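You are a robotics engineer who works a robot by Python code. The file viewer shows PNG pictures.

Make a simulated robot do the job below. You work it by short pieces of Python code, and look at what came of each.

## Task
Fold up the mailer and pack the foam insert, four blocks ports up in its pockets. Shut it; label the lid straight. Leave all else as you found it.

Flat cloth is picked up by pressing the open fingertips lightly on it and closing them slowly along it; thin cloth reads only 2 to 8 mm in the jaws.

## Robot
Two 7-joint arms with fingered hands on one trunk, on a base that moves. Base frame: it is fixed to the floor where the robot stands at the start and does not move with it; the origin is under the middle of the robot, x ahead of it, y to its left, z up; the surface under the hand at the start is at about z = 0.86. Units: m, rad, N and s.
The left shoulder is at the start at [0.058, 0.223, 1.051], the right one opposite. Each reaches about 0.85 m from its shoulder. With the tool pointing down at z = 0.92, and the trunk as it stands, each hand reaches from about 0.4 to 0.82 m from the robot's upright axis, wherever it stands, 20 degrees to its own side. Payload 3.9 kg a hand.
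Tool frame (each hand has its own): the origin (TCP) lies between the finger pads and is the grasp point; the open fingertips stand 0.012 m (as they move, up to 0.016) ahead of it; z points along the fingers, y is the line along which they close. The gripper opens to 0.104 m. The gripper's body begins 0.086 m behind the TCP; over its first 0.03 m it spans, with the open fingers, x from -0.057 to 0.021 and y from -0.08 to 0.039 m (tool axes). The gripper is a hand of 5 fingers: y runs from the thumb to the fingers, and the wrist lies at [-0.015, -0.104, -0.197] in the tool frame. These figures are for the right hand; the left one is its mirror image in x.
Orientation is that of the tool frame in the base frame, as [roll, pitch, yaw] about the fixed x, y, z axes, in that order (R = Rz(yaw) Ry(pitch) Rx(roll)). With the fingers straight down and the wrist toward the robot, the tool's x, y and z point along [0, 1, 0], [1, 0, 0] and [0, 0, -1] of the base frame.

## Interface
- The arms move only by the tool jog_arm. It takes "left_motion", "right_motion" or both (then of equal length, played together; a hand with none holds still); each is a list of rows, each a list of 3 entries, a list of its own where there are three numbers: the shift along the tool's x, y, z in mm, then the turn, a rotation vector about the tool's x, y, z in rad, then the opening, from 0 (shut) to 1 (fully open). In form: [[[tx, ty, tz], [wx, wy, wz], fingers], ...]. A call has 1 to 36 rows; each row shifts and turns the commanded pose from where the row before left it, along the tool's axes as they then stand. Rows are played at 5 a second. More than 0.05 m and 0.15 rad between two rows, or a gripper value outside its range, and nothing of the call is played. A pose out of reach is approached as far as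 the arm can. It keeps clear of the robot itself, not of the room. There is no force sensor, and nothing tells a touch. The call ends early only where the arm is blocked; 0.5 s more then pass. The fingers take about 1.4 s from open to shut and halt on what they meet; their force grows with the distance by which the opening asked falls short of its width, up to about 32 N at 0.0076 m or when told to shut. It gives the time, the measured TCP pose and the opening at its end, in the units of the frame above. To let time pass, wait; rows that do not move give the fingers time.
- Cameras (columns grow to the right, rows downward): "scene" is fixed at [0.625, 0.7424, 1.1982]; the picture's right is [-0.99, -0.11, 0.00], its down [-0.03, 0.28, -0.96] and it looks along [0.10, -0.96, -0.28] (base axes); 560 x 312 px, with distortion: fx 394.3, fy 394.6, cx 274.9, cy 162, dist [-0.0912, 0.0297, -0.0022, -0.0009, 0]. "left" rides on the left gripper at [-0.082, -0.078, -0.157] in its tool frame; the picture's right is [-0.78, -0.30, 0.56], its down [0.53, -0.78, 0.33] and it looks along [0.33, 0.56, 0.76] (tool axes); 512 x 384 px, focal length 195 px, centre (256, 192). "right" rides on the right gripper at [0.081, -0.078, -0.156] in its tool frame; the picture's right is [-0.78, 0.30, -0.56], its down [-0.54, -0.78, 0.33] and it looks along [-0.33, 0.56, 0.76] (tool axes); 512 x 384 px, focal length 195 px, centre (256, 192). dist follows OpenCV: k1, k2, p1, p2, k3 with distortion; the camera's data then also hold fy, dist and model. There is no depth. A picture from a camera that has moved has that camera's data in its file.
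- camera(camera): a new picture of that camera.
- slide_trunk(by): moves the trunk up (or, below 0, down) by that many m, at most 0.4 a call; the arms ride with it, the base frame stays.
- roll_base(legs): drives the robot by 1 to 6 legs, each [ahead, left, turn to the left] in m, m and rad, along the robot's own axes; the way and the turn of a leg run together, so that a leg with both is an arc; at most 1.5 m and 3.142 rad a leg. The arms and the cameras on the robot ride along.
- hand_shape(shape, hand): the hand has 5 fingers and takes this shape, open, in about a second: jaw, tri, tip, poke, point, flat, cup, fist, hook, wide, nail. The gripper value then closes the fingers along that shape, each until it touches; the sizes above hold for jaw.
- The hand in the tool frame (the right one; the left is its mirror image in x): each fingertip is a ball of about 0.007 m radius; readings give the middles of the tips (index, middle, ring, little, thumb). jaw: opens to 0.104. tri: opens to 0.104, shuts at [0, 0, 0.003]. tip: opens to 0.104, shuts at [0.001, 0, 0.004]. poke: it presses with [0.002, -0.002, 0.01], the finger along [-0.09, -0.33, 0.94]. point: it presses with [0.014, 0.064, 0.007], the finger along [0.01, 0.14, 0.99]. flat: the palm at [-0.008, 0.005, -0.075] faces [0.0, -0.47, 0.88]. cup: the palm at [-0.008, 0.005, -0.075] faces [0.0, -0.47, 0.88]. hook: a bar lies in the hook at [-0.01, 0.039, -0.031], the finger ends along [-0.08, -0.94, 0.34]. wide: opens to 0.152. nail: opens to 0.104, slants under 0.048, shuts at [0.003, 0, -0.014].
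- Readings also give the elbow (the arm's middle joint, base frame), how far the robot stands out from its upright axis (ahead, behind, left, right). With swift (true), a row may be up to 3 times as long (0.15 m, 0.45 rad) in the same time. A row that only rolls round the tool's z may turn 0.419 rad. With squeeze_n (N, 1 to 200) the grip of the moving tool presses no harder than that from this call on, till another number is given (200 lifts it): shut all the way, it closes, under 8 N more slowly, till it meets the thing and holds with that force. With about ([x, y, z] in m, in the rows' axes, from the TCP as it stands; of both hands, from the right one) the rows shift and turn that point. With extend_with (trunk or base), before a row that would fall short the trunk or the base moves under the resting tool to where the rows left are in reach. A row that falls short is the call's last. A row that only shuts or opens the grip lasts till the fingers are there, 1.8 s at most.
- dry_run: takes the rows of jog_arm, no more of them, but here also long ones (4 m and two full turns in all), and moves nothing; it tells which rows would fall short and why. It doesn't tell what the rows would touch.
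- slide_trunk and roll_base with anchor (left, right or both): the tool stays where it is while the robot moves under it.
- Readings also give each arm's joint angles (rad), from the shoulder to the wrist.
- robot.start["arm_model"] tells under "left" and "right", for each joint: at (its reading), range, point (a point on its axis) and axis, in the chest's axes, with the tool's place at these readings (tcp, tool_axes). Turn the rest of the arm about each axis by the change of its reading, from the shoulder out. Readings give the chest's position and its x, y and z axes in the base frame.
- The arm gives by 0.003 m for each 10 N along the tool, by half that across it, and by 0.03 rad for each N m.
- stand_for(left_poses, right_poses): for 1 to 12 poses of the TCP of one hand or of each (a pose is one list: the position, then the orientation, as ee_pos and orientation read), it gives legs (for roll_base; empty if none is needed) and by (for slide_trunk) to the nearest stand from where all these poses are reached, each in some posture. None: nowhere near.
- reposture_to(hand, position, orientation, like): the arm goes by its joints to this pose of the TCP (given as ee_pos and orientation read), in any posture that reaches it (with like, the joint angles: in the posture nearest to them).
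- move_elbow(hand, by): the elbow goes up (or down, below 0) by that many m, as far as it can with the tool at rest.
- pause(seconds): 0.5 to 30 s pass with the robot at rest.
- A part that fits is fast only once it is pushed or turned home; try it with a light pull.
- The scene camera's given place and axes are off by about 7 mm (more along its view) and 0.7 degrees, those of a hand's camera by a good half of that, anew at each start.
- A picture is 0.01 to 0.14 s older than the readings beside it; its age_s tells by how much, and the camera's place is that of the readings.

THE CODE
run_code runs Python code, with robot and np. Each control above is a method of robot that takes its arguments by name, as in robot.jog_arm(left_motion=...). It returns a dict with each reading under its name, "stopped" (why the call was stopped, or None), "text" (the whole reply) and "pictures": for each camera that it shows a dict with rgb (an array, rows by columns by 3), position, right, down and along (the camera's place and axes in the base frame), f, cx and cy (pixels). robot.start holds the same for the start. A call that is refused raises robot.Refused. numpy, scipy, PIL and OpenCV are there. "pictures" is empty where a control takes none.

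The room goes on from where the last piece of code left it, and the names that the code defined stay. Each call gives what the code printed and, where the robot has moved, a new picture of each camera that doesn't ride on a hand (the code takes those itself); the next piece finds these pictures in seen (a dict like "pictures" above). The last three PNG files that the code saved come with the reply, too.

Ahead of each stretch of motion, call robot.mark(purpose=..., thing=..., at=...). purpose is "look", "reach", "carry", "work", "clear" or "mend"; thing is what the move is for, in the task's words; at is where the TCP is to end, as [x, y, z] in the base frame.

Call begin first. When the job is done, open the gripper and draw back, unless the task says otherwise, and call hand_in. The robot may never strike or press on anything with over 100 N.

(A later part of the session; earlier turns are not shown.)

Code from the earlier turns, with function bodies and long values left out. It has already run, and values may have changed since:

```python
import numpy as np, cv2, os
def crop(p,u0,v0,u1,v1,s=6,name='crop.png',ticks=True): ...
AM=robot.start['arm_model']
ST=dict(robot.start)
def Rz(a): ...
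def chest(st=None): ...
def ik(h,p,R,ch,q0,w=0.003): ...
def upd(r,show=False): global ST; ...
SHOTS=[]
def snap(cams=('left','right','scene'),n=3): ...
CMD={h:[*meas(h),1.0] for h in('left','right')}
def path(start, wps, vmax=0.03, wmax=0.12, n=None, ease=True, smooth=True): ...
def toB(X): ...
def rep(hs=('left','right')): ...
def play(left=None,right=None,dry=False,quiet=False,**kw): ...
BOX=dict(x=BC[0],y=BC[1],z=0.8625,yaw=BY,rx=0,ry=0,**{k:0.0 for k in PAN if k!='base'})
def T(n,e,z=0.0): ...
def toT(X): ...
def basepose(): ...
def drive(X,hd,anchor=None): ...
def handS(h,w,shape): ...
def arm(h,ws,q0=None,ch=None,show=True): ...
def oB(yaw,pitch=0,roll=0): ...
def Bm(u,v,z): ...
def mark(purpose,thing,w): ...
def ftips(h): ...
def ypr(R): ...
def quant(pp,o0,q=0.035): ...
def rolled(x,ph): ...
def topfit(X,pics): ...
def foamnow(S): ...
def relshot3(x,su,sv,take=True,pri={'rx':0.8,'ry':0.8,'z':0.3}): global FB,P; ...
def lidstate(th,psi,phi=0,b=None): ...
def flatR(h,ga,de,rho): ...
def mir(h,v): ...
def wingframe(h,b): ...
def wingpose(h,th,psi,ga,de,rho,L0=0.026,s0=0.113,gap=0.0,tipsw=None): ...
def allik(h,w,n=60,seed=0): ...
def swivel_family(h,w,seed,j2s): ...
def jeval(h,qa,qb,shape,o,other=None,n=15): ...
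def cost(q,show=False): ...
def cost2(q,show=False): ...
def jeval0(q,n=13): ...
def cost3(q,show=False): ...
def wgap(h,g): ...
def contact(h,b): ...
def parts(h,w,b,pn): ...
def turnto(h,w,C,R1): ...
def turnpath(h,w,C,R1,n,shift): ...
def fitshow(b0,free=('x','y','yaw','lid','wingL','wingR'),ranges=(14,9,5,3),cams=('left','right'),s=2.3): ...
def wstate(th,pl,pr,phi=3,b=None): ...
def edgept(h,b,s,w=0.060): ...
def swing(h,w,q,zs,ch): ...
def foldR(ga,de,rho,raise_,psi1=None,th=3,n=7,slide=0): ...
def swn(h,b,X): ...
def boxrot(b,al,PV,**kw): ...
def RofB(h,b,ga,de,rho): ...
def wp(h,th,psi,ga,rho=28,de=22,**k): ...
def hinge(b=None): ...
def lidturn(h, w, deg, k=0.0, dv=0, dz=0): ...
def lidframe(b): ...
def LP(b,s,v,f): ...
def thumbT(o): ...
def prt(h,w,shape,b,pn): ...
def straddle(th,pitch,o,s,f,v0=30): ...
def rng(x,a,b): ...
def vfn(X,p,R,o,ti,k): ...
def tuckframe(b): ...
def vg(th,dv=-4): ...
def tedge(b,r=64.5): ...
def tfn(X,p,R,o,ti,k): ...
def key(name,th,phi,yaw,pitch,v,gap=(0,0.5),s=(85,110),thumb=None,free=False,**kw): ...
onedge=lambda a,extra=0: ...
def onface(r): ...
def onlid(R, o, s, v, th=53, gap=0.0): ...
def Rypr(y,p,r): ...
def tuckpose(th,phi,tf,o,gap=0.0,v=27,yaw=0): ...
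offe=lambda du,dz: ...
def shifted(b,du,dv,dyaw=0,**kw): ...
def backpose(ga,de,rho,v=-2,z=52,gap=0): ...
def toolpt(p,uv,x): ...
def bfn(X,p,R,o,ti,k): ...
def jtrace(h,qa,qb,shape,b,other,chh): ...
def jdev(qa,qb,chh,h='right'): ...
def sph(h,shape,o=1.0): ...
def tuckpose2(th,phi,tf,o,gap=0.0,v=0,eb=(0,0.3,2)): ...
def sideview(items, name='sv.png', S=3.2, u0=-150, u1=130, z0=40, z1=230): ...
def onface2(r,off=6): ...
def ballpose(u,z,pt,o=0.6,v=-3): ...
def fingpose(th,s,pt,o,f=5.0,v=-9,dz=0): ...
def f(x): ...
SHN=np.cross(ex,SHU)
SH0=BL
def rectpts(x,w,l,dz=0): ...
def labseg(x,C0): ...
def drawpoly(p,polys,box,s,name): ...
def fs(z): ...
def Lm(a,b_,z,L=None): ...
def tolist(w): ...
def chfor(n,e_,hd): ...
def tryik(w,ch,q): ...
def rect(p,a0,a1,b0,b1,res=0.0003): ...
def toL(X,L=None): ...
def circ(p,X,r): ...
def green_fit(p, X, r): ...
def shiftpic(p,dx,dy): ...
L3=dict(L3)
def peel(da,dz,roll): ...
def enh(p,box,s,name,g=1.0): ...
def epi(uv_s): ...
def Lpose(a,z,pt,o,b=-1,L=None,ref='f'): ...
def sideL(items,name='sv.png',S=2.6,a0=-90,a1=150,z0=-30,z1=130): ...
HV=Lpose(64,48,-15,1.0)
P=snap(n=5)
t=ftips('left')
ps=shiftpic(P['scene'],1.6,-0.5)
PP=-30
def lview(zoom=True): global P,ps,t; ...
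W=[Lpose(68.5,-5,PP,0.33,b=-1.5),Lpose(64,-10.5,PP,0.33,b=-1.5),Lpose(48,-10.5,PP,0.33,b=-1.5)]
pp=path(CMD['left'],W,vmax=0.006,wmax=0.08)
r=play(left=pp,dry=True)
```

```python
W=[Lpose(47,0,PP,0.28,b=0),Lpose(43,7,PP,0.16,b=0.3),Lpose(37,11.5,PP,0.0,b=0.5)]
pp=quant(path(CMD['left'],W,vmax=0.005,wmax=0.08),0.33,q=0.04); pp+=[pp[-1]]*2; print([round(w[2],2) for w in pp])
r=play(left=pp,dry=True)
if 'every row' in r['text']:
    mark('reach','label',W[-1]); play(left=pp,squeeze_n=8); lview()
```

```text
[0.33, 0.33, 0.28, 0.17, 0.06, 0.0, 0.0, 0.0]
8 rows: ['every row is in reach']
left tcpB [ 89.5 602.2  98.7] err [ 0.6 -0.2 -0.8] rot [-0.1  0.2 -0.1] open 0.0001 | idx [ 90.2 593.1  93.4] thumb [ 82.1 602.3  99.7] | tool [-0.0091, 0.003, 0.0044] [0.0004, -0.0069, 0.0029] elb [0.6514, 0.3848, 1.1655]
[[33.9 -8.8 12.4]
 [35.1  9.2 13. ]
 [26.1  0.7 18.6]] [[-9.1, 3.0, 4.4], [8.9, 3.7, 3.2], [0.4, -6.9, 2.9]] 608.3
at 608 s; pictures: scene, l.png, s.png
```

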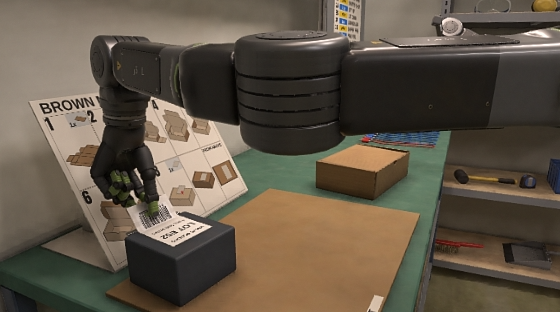

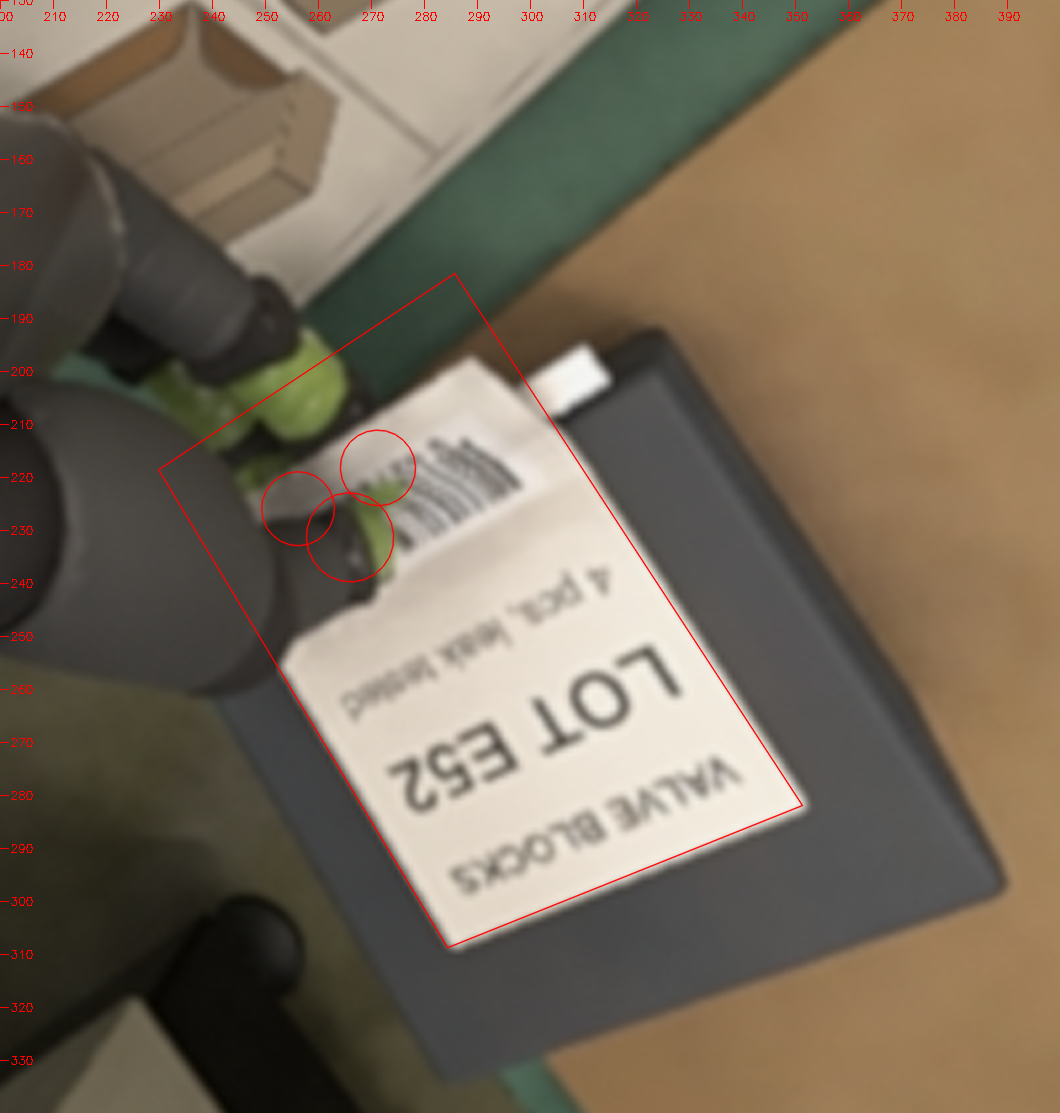

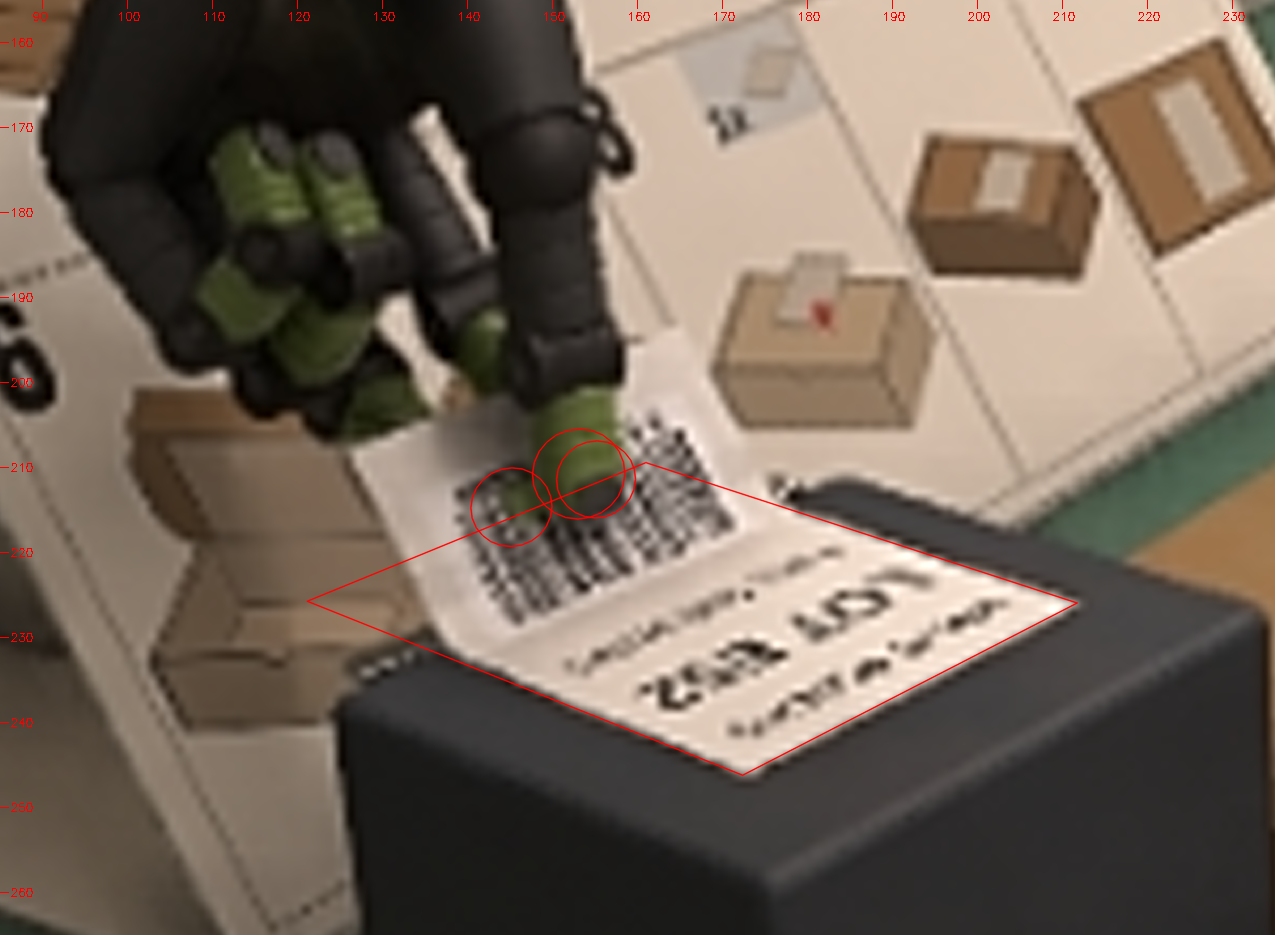

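```python
pin0=CMD['left'][0].copy(); Rp=CMD['left'][1].copy(); print(toL(pin0,L3).round(1))
def peel(s,dz=0): return (pin0+Rz(L3['yaw'])@np.array([-0.47*s,0,0.88*s+dz])/1000,Rp,0.0)
w=peel(28)
pp=path(CMD['left'],[w],vmax=0.006)
r=play(left=pp,dry=True)
if 'every row' in r['text']:
    mark('work','label',w); play(left=pp); lview()
```

```text
[32.9  0.5 18.5]
7 rows: ['every row is in reach']
left tcpB [ 76.4 601.6 123. ] err [ 0.6 -0.3 -1.2] rot [-0.2  0.1  0. ] open 0.0001 | idx [ 76.7 592.3 117.8] thumb [ 69.  601.7 123.9] | tool [-0.0093, 0.0026, 0.0046] [0.0004, -0.0069, 0.0029] elb [0.6495, 0.4001, 1.1715]
[[20.4 -9.1 36.7]
 [22.2  8.8 35.7]
 [13.   0.6 42.9]] [[-9.3, 2.6, 4.6], [8.6, 4.7, 4.5], [0.4, -6.9, 2.9]] 610.0
at 610 s; pictures: scene, l.png, s.png
```

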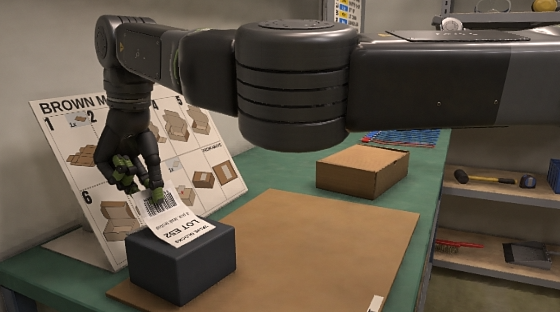

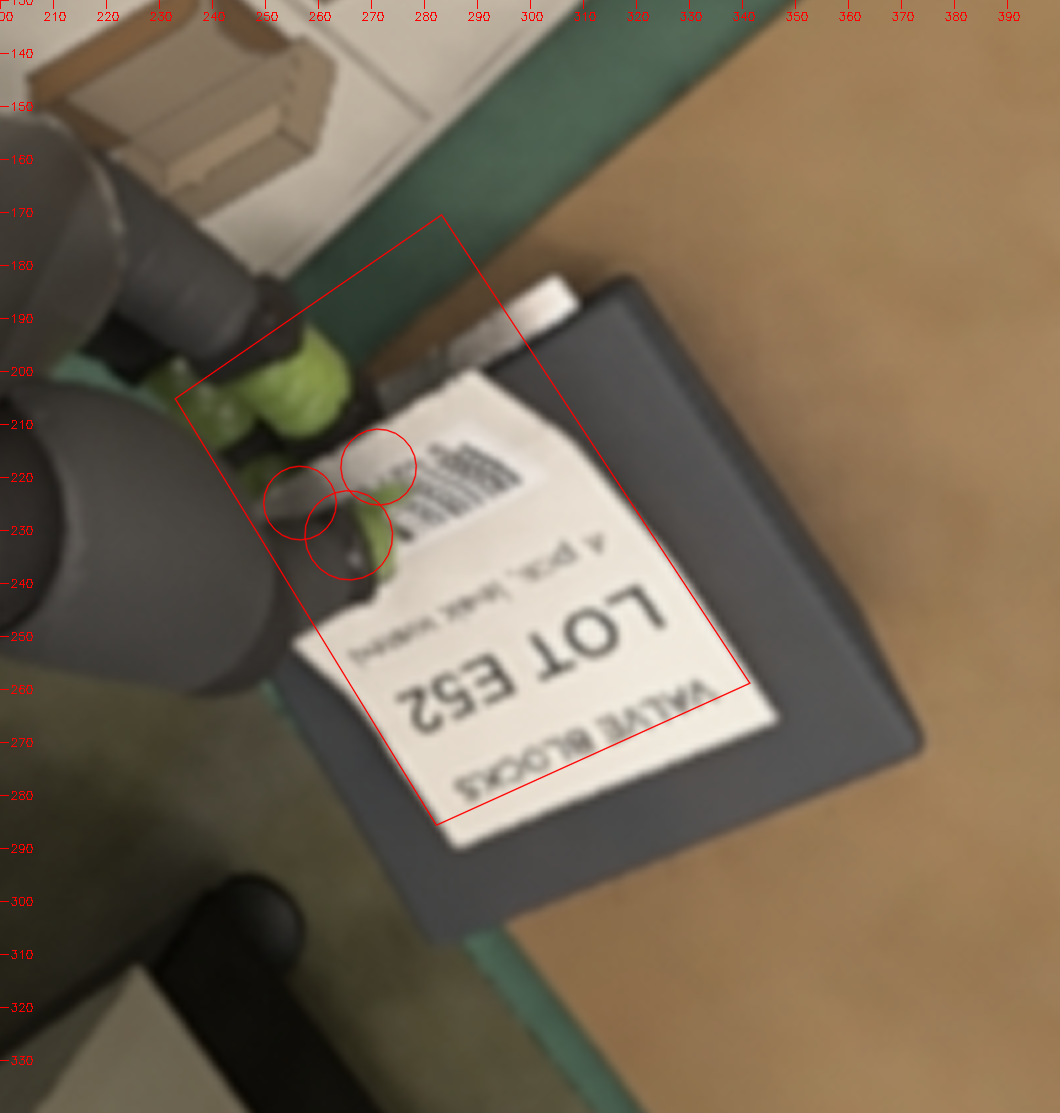

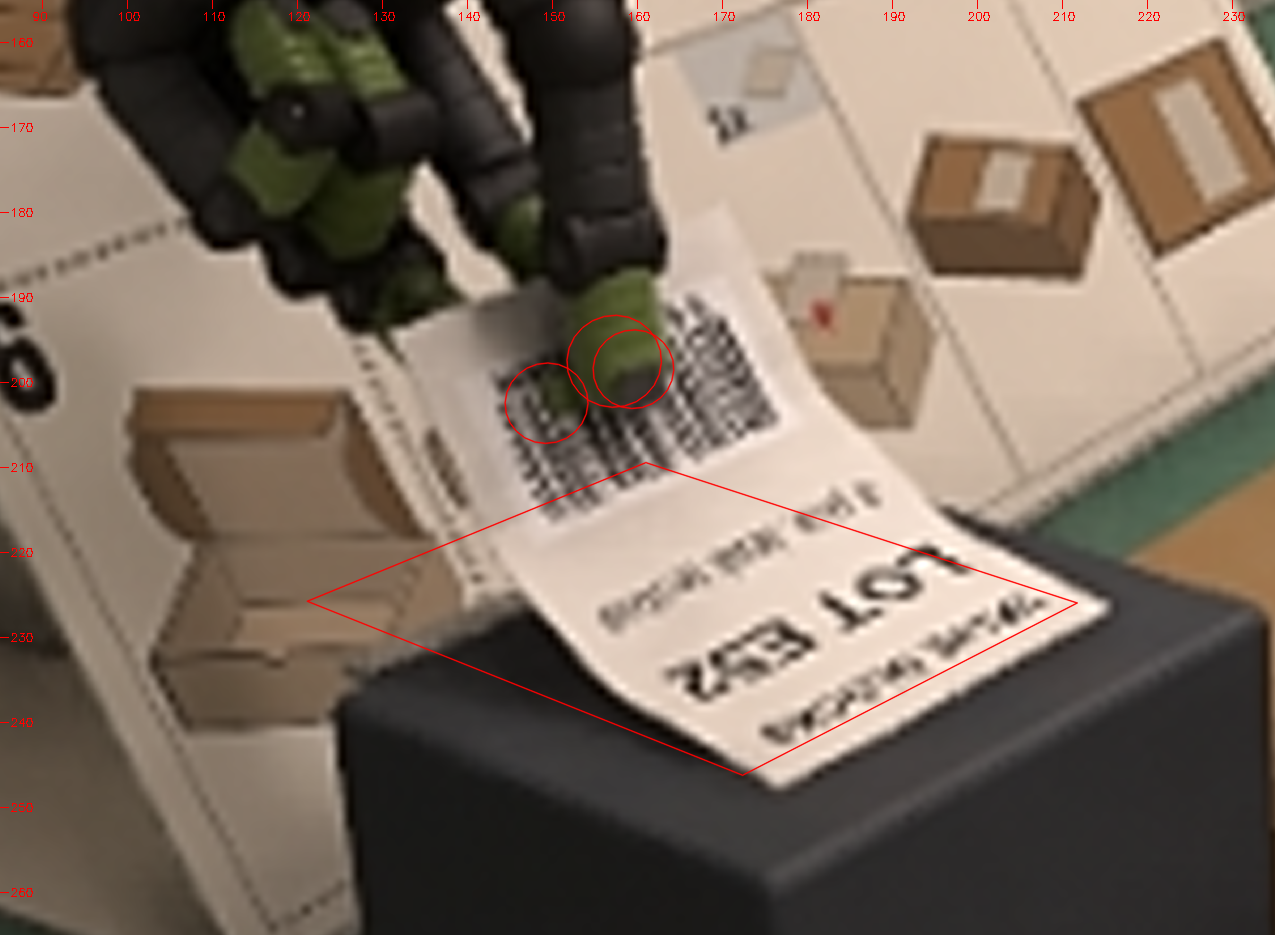

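```python
def boxseg(x,C0):
    Tp=rectpts(x,x['w'],x['l']); S=[np.stack([Tp,np.roll(Tp,-1,0)],1)]
    return np.concatenate(S),np.ones(4,bool)
bx0=dict(x=BOX['x'],y=BOX['y'],z=0.932,yaw=BOX['yaw'],w=0.242,l=0.159)
drawpoly(P['right'],[rectpts(bx0,bx0['w'],bx0['l'])],(130,70,310,230),6.5,'r.png')
Sb=[S_ for S_ in SHOTS if 'left' in S_ and abs(S_['left']['st']['time']-581)<0.8][-1]
drawpoly(Sb['left'],[rectpts(bx0,bx0['w'],bx0['l'])],(200,80,460,320),4.6,'l.png')
c=CMD['left']
UP=(Lm(12,0,118,L3),Rp,0.0)
HB=(Bm(-12,-19.5,70+112),oB(0,-30),0.0)
pp=path(c,[(Lm(12,0,85,L3),Rp,0.0),(Lm(5,-40,122,L3),Rp,0.0),((UP[0]+HB[0])/2+[0,0,0.012],oB(1,-30),0.0),HB],vmax=0.025); print(len(pp))
arm('left',pp[::5]+[HB,(Bm(33,-19.5,88),oB(0,-30),0)])
XR,rR,_=handS('right',CMD['right'],'flat')
for w in (HB,(Bm(33,-19.5,88),oB(0,-30),0)):
    XL,rL,lab=handS('left',w,'tri'); D_=np.linalg.norm(XL[:,None]-XR[None],axis=-1)-rL[:,None]-rR[None]; i=np.unravel_index(D_.argmin(),D_.shape); print('hands gap',(D_.min()*1000).round(),lab[i[0]],_[i[1]])
print(ypr(CMD['right'][1]),(toB(CMD['right'][0])*1000).round(),(toB(ftips('right'))*1000).round())
play(left=pp,dry=True);
```

```text
34
left [ 1.55  0.99 -1.35  1.03  1.42 -1.59  0.25] err 0.0 0.0 elbB [-214.  663.  310.] wrB [ 83. 617. 350.]
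left [ 1.68  0.98 -1.33  1.09  1.42 -1.74  0.32] err 0.0 0.0 elbB [-213.  660.  334.] wrB [ 72. 596. 417.]
left [ 1.68  0.87 -1.32  1.29  1.45 -1.78  0.62] err 0.0 0.0 elbB [-190.  633.  336.] wrB [ 58. 485. 426.]
left [ 1.68  0.66 -1.33  1.35  1.46 -1.79  0.88] err 0.0 0.0 elbB [-156.  571.  339.] wrB [ 43. 359. 426.]
left [ 1.69  0.38 -1.35  1.25  1.45 -1.78  1.05] err 0.0 0.0 elbB [-132.  484.  345.] wrB [ 27. 238. 424.]
left [ 1.7   0.04 -1.37  0.96  1.42 -1.74  1.1 ] err 0.0 0.0 elbB [-136.  374.  351.] wrB [ 12. 118. 417.]
left [ 1.76 -0.38 -1.48  0.37  1.49 -1.64  0.94] err 1.5 0.5 elbB [-195.  248.  363.] wrB [ -4.  17. 407.]
left [ 1.77 -0.38 -1.56  0.41  1.57 -1.59  0.99] err 7.1 2.3 elbB [-195.  248.  365.] wrB [-13.   8. 404.]
left [ 1.6  -0.38 -1.58  0.32  1.46 -1.39  0.91] err 17.5 5.6 elbB [-191.  247.  312.] wrB [ 14.  24. 310.]
left [ 1.6  -0.38 -1.58  0.32  1.46 -1.39  0.91] err 17.5 5.6 elbB [-191.  247.  312.] wrB [ 14.  24. 310.]
hands gap 98.0 cam th
hands gap 63.0 cam thT
[ -5.6422846  -30.34342391  34.54935505] [-105. -174.  208.] [[  -7. -157.  194.]
 [  -2. -172.  172.]
 [ -10. -193.  167.]
 [ -25. -222.  171.]
 [ -30. -153.  242.]]
34 rows: ['left hand would fall short: row 32, 33 (row 32: joint 2 at its end (1 is at the shoulder); short by 0.006 m and 0.0 rad; no clear posture reaches the last pose from here; it does with the base 0.1 m ahead and 0.0 to the left; it does with the tool turned by [-0.227, -0.07, 0.087] rad about the base axes; with extend_with the robot looks for a place from which the rows are in reach)']
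at 610 s; pictures: scene, r.png, l.png
```

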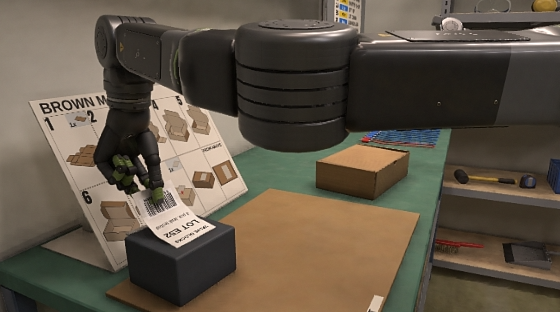

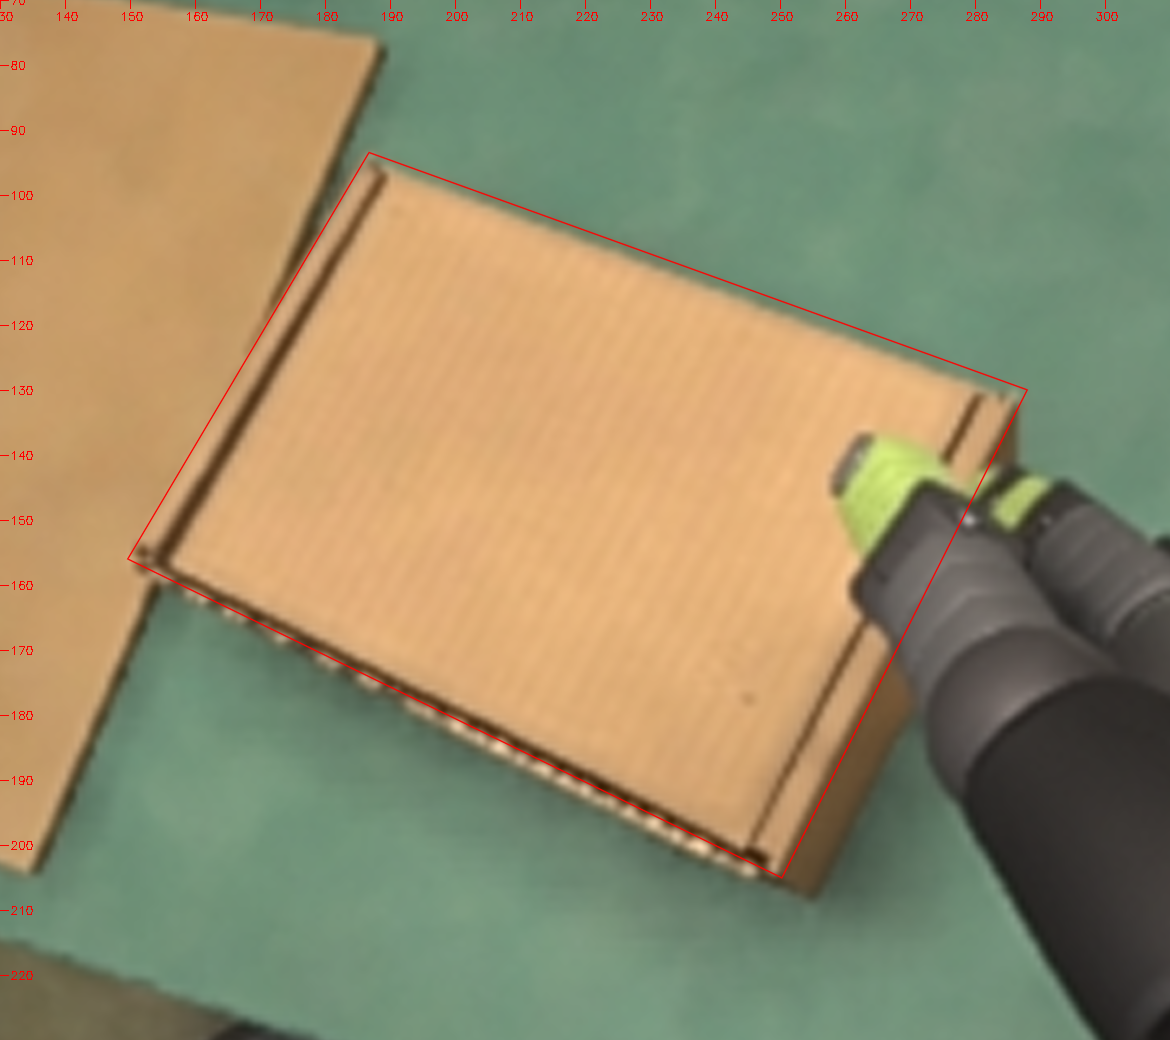

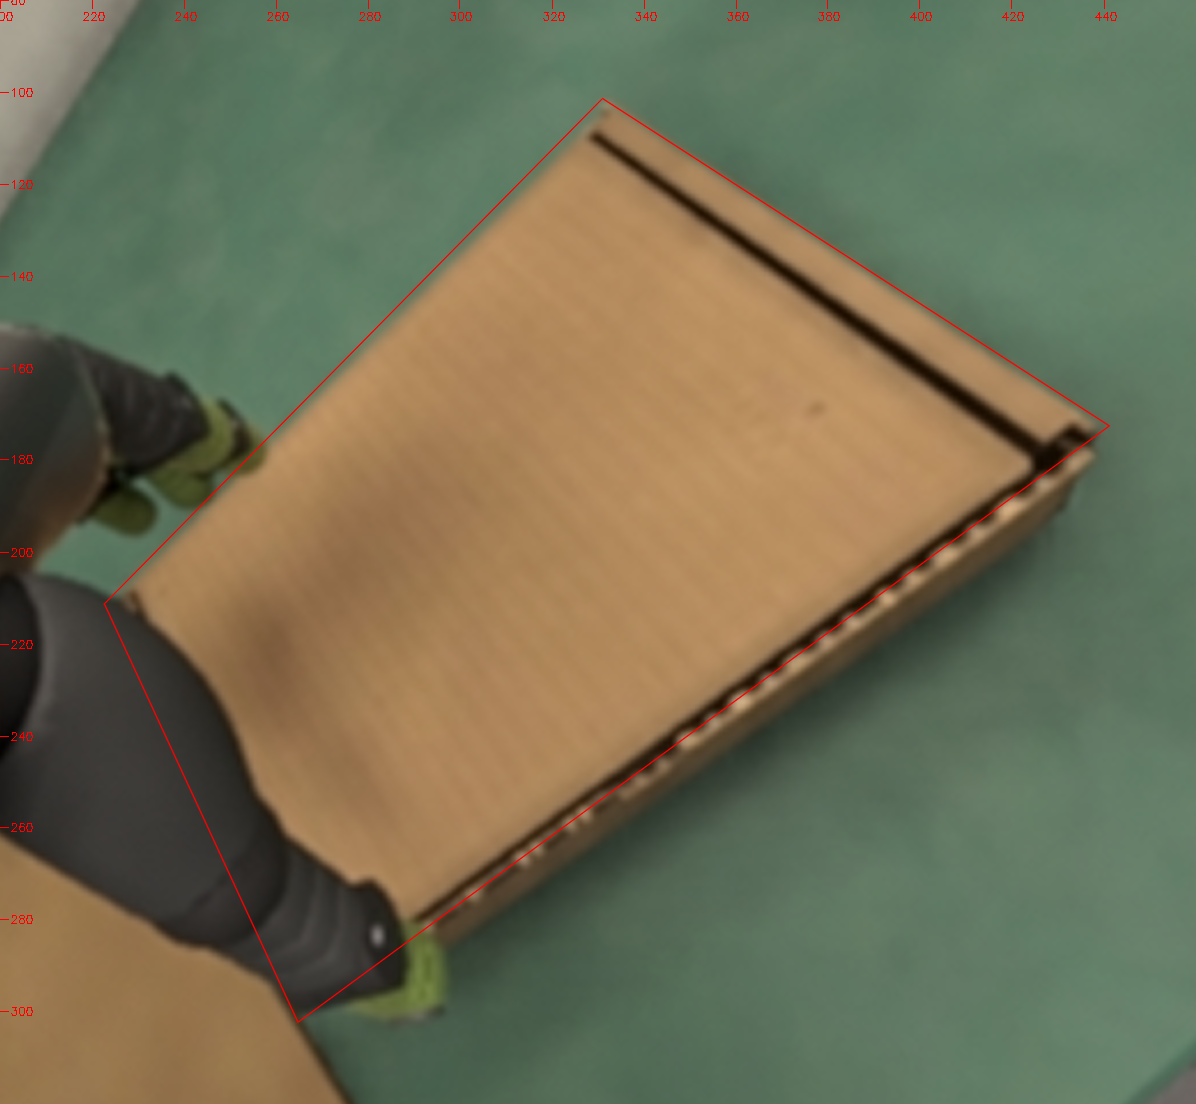

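```python
ch0=chest(); bp0=basepose(); q0=np.array(ST['left_joint angles']); qR=np.array(ST['right_joint angles'])
CF=sph('right','flat',1.0)[0]; MID=np.array([-0.0119,0.1064,-0.0203])
def Rpress(u,v,z,yaw=20,pt=-8,roll=0): R=oB(yaw,pt,roll); return (Bm(u,v,z)-R@MID,R,1.0)
for e_,hd in((0.1,-40.8),(0.05,-40.8),(0.0,-40.8),(0.03,-33),(-0.03,-30)):
    ch_=chfor(0.1,e_,hd); out=[]
    q=np.array([1.68,0.3,-1.35,1.2,1.45,-1.75,1.05])
    for w in (HB,(Bm(33,-19.5,88),oB(0,-30),0),(Bm(70,-19.5,110),oB(0,-30),0)):
        q,ep,er=tryik(w,ch_,q); out.append((round(ep*1000,1),q.round(2).tolist()))
    print(e_,hd,'L',out[0],out[1],out[2])
    out=[]; q=qR.copy()
    for w in (Rpress(-30,-20,77),Rpress(45,-5,77)):
        for _ in range(3): q,ep,er=ik('right',w[0],w[1],ch_,q)
        out.append((round(ep*1000,1),round(er,3),q.round(2).tolist()))
    print('      R',out)
print(np.array(AM['right']['range']).round(2).tolist())
```

```text
0.1 -40.8 L (np.float64(0.0), [1.67, 0.1, -1.37, 1.19, 1.44, -1.75, 1.26]) (np.float64(0.0), [1.54, 0.06, -1.45, 0.99, 1.34, -1.57, 1.11]) (np.float64(0.0), [1.59, -0.04, -1.44, 0.71, 1.36, -1.57, 0.93])
      R [(np.float64(0.0), np.float64(0.0), [0.97, 0.62, -0.98, 2.22, 0.88, -1.64, 0.74]), (np.float64(0.0), np.float64(0.0), [1.05, 0.49, -1.0, 1.93, 0.87, -1.57, 0.62])]
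0.05 -40.8 L (np.float64(0.0), [1.66, 0.26, -1.36, 1.39, 1.46, -1.77, 1.3]) (np.float64(0.0), [1.52, 0.23, -1.45, 1.22, 1.35, -1.6, 1.17]) (np.float64(0.0), [1.57, 0.16, -1.43, 1.0, 1.36, -1.6, 1.02])
      R [(np.float64(0.0), np.float64(0.0), [1.0, 0.48, -1.06, 2.22, 0.81, -1.71, 0.86]), (np.float64(0.0), np.float64(0.0), [1.08, 0.37, -1.07, 1.93, 0.82, -1.62, 0.72])]
0.0 -40.8 L (np.float64(0.0), [1.64, 0.41, -1.34, 1.56, 1.48, -1.78, 1.32]) (np.float64(0.0), [1.51, 0.39, -1.43, 1.4, 1.35, -1.61, 1.19]) (np.float64(0.0), [1.55, 0.33, -1.42, 1.21, 1.37, -1.62, 1.05])
      R [(np.float64(0.0), np.float64(0.0), [1.04, 0.34, -1.15, 2.19, 0.76, -1.77, 0.96]), (np.float64(0.0), np.float64(0.0), [1.1, 0.25, -1.13, 1.91, 0.77, -1.65, 0.82])]
0.03 -33 L (np.float64(0.0), [1.66, 0.14, -1.36, 1.31, 1.46, -1.75, 1.21]) (np.float64(0.0), [1.53, 0.09, -1.46, 1.12, 1.35, -1.58, 1.07]) (np.float64(0.0), [1.58, 0.0, -1.44, 0.87, 1.37, -1.58, 0.91])
      R [(np.float64(0.0), np.float64(0.0), [0.96, 0.55, -1.03, 2.32, 0.78, -1.79, 0.98]), (np.float64(0.0), np.float64(0.0), [1.03, 0.47, -1.03, 2.04, 0.79, -1.68, 0.83])]
-0.03 -30 L (np.float64(0.0), [1.65, 0.25, -1.35, 1.46, 1.47, -1.76, 1.19]) (np.float64(0.0), [1.52, 0.21, -1.45, 1.28, 1.35, -1.59, 1.06]) (np.float64(0.0), [1.57, 0.13, -1.43, 1.05, 1.37, -1.59, 0.91])
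      R [(np.float64(0.0), np.float64(0.0), [1.0, 0.4, -1.12, 2.3, 0.72, -1.88, 1.13]), (np.float64(0.0), np.float64(0.0), [1.06, 0.36, -1.09, 2.03, 0.74, -1.74, 0.97])]
[[-1.15, 2.97], [-0.4, 2.57], [-2.57, 2.57], [0.03, 2.51], [-2.86, 2.86], [-2.01, 2.01], [-3.0, 3.0]]
at 610 s; pictures: none, as the robot has not moved
```

```python
bn=toT(np.r_[bp0[:2],0]); dB=T(0.1,0.05)-T(bn[0],bn[1]); dB[2]=0
HB=(Bm(-12,-19.5,70+122),oB(0,-30),0.0); HBo=(HB[0]-dB,HB[1],0.0)
RP=Rpress(-115,-85,128); RPo=(RP[0]-dB,RP[1],1.0)
c=CMD['left']
pl=path(c,[(Lm(10,0,90,L3),Rp,0.0),(Lm(0,-50,122,L3),Rp,0.0),HBo],vmax=0.027)
pr=path(CMD['right'],[RPo],n=len(pl)); print(len(pl))
gap=[]
for a,b_ in zip(pl,pr):
    XL,rL,_=handS('left',a,'tri'); XR,rR,_=handS('right',b_,'flat'); gap.append(int(((np.linalg.norm(XL[:,None]-XR[None],axis=-1)-rL[:,None]-rR[None]).min()*1000)))
print(gap[::3],gap[-1],'right lowest',[int((toB(handS('right',b_,'flat')[0])[:,2]-handS('right',b_,'flat')[1]).min()*1000) for b_ in pr[::5]])
arm('right',pr[::8]+[pr[-1]])
r=play(left=pl,right=pr,dry=True)
```

```text
24
[656, 637, 545, 450, 361, 288, 194, 128] 118 right lowest [158, 152, 145, 135, 123]
right [ 1.24  0.88 -0.66  1.24  1.71 -1.83  0.3 ] err 0.0 0.0 elbB [-381. -278.  252.] wrB [-110. -311.  383.]
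right [ 1.06  1.01 -0.64  1.82  1.65 -1.64  0.48] err 0.0 0.0 elbB [-427. -294.  233.] wrB [-177. -198.  375.]
right [ 1.01  0.96 -0.72  2.33  1.36 -1.61  0.76] err 0.0 0.0 elbB [-419. -285.  216.] wrB [-264.  -64.  353.]
right [ 1.07  0.73 -0.9   2.49  1.15 -1.79  0.93] err 8.9 2.8 elbB [-359. -244.  196.] wrB [-302.   19.  336.]
right [ 1.07  0.73 -0.9   2.49  1.15 -1.79  0.93] err 8.9 2.8 elbB [-359. -244.  196.] wrB [-302.   19.  336.]
24 rows: ['right hand would fall short: row 22, 23 (row 22: joint 4 at its end (1 is at the shoulder); short by 0.011 m and 0.035 rad; the last pose is in reach with the trunk moved by -0.15 m; with extend_with the robot looks for a place from which the rows are in reach)']
at 610 s; pictures: scene
```

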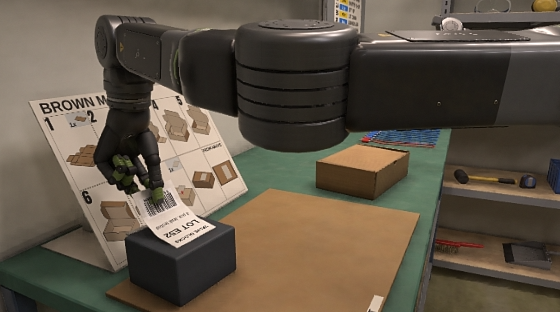

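```python
RP=Rpress(-65,-125,128,yaw=35,pt=-15); RPo=(RP[0]-dB,RP[1],1.0)
pr=path(CMD['right'],[RPo],n=len(pl))
gap=[]
for a,b_ in zip(pl,pr):
    XL,rL,_=handS('left',a,'tri'); XR,rR,_=handS('right',b_,'flat'); gap.append(int(((np.linalg.norm(XL[:,None]-XR[None],axis=-1)-rL[:,None]-rR[None]).min()*1000)))
print(gap[::3],gap[-1]); arm('right',[pr[-1]])
r=play(left=pl,right=pr,dry=True)
if 'every row' in r['text'] and min(gap)>40:
    mark('carry','label',HB); play(left=pl,right=pr)
    P=snap(n=3); crop(P['left'],150,100,450,384,4,'l.png'); crop(P['right'],0,0,512,384,2.4,'r.png')
```

```text
[656, 641, 552, 460, 371, 292, 204, 124] 111
right [ 1.09  0.85 -0.81  2.21  1.35 -1.7   0.36] err 0.0 0.0 elbB [-384. -268.  215.] wrB [-226.  -49.  354.]
right [ 1.09  0.85 -0.81  2.21  1.35 -1.7   0.36] err 0.0 0.0 elbB [-384. -268.  215.] wrB [-226.  -49.  354.]
24 rows: ['every row is in reach']
left tcpB [-45.1 149.9 191.6] err [ 0.8  0.4 -0.4] rot [-0.1 -0.  -0.2] open 0.0001 | idx [-44.6 141.6 186.2] thumb [-53.2 150.4 192.7] | tool [-0.0083, 0.0031, 0.0044] [0.0005, -0.0075, 0.0031] elb [0.6173, 0.1688, 1.2093]
right tcpB [-192.2   -7.6  137.5] err [2.1 0.6 1.6] rot [-0.2  0.1  0.1] open 0.0 | idx [-118.    59.   136.6] thumb [-160.7   63.6  168. ] | tool [0.0119, 0.0958, -0.025] [0.0401, 0.0564, -0.0469] elb [0.0355, -0.324, 1.0777]
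at 616 s; pictures: scene, l.png, r.png
```

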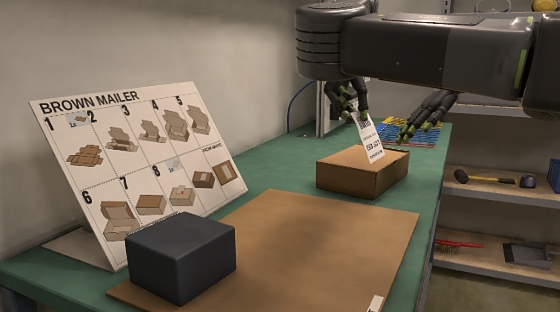

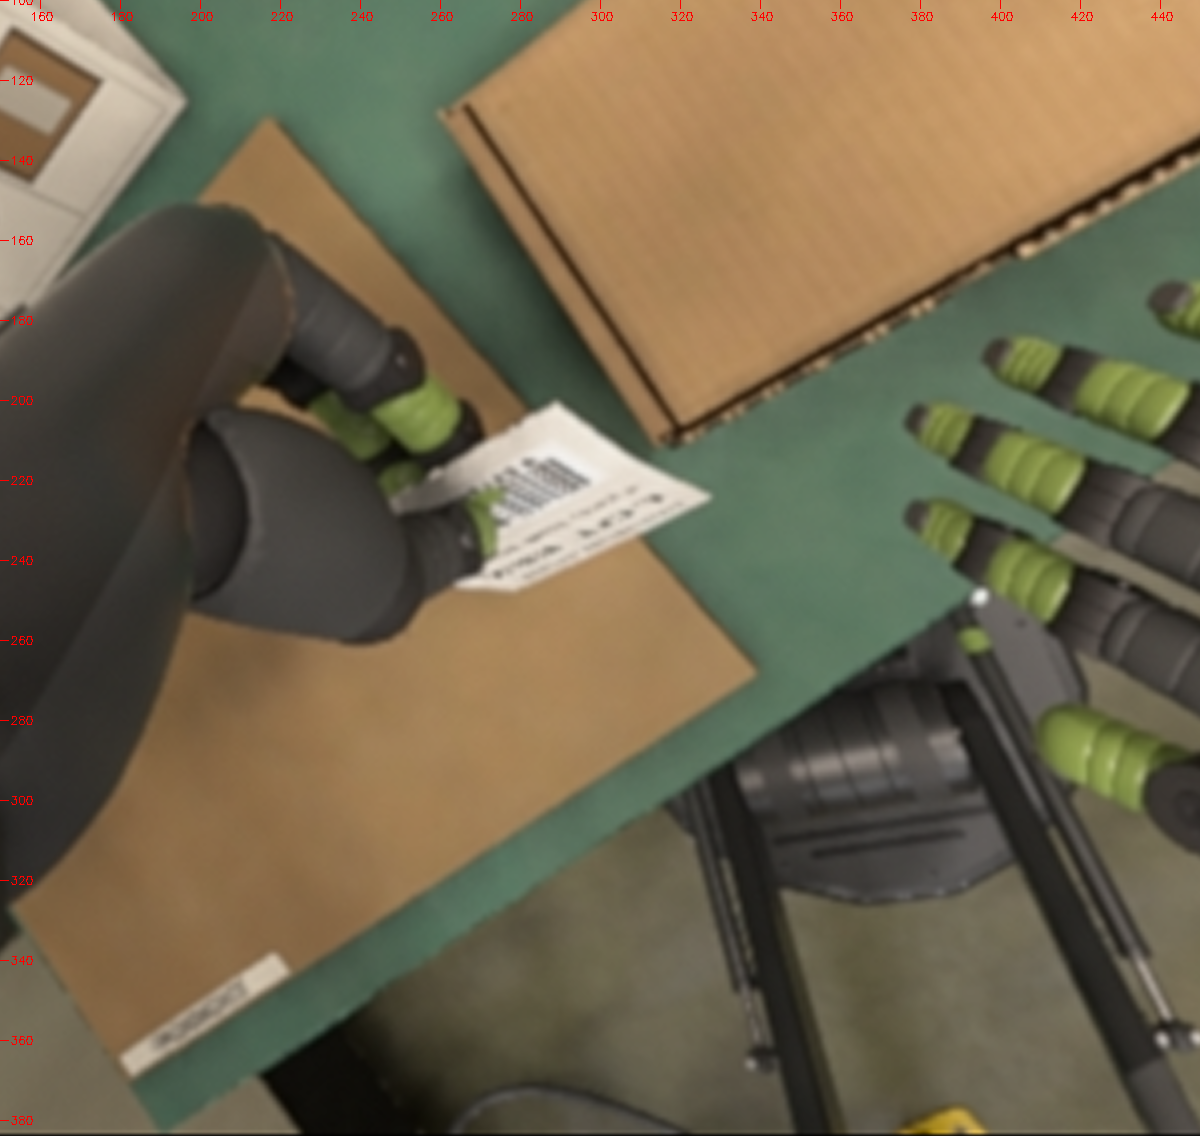

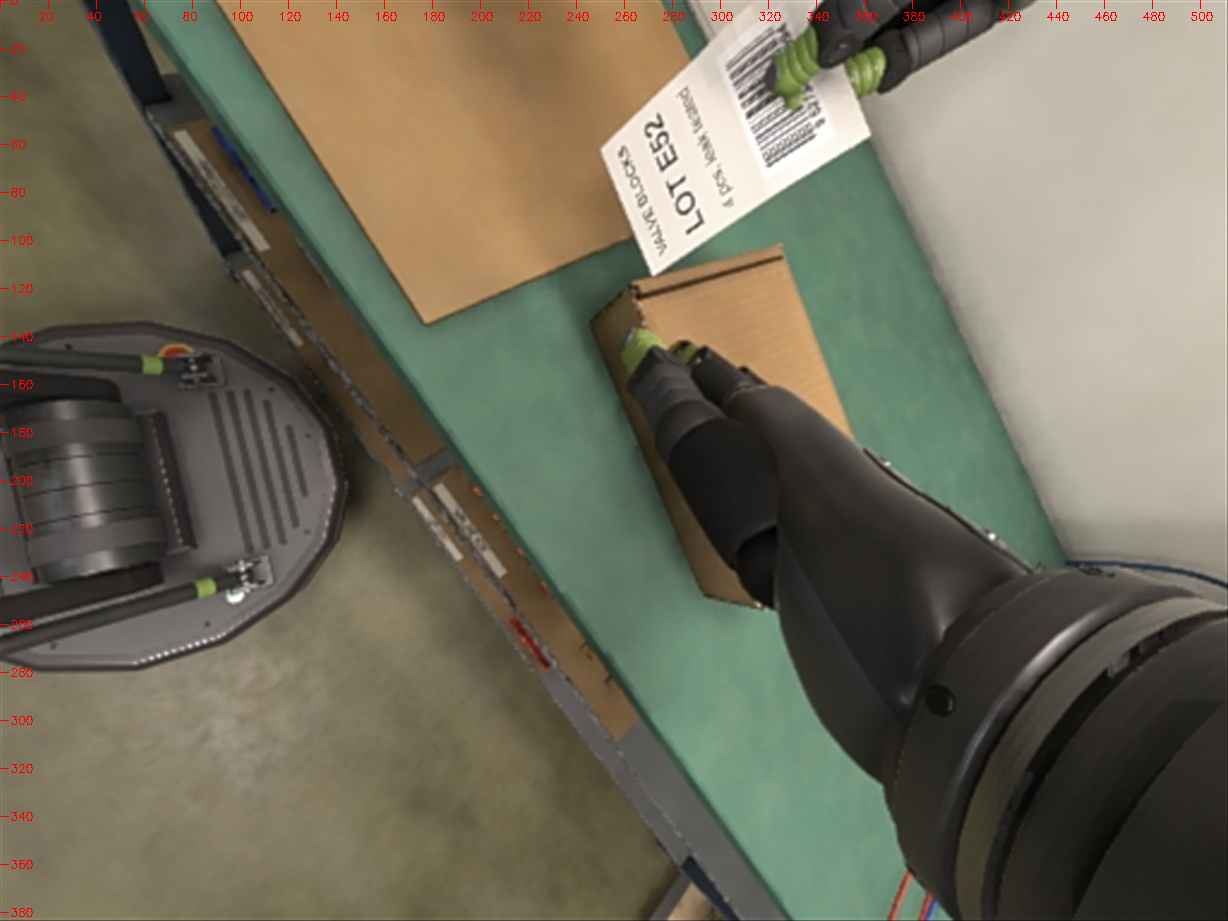

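```python
mark('carry','label',HB)
cl=[np.array(x,copy=True) if i<2 else x for i,x in enumerate(CMD['left'])]
drive(T(0.1,0.05),-40.8); rep(); print(CMD['left'][2],CMD['right'][2])
P=snap(n=6); crop(P['left'],180,80,480,330,4.2,'l.png'); crop(P['right'],150,0,400,220,5,'r.png'); crop(P['scene'],295,80,435,210,8,'s.png');
```

```text
base n,e,hd [0.1018 0.053 ] -41.0 []
left tcpB [-12.8 -13.1 191.4] err [0. 0. 0.] rot [0. 0. 0.] open 0.0001 | idx [-12.4 -21.6 186.2] thumb [-20.3 -12.5 191.9] | tool [-0.0085, 0.0029, 0.0043] [0.0006, -0.0068, 0.0033] elb [0.5602, 0.0108, 1.2091]
right tcpB [-159.5 -170.9  136.7] err [0. 0. 0.] rot [0. 0. 0.] open 0.0 | idx [ -85.3 -104.4  135.7] thumb [-127.9  -99.8  167.2] | tool [0.0119, 0.0958, -0.025] [0.0401, 0.0564, -0.0469] elb [-0.0195, -0.4799, 1.0809]
0.0 1.0
at 618 s; pictures: scene, l.png, r.png, s.png
```

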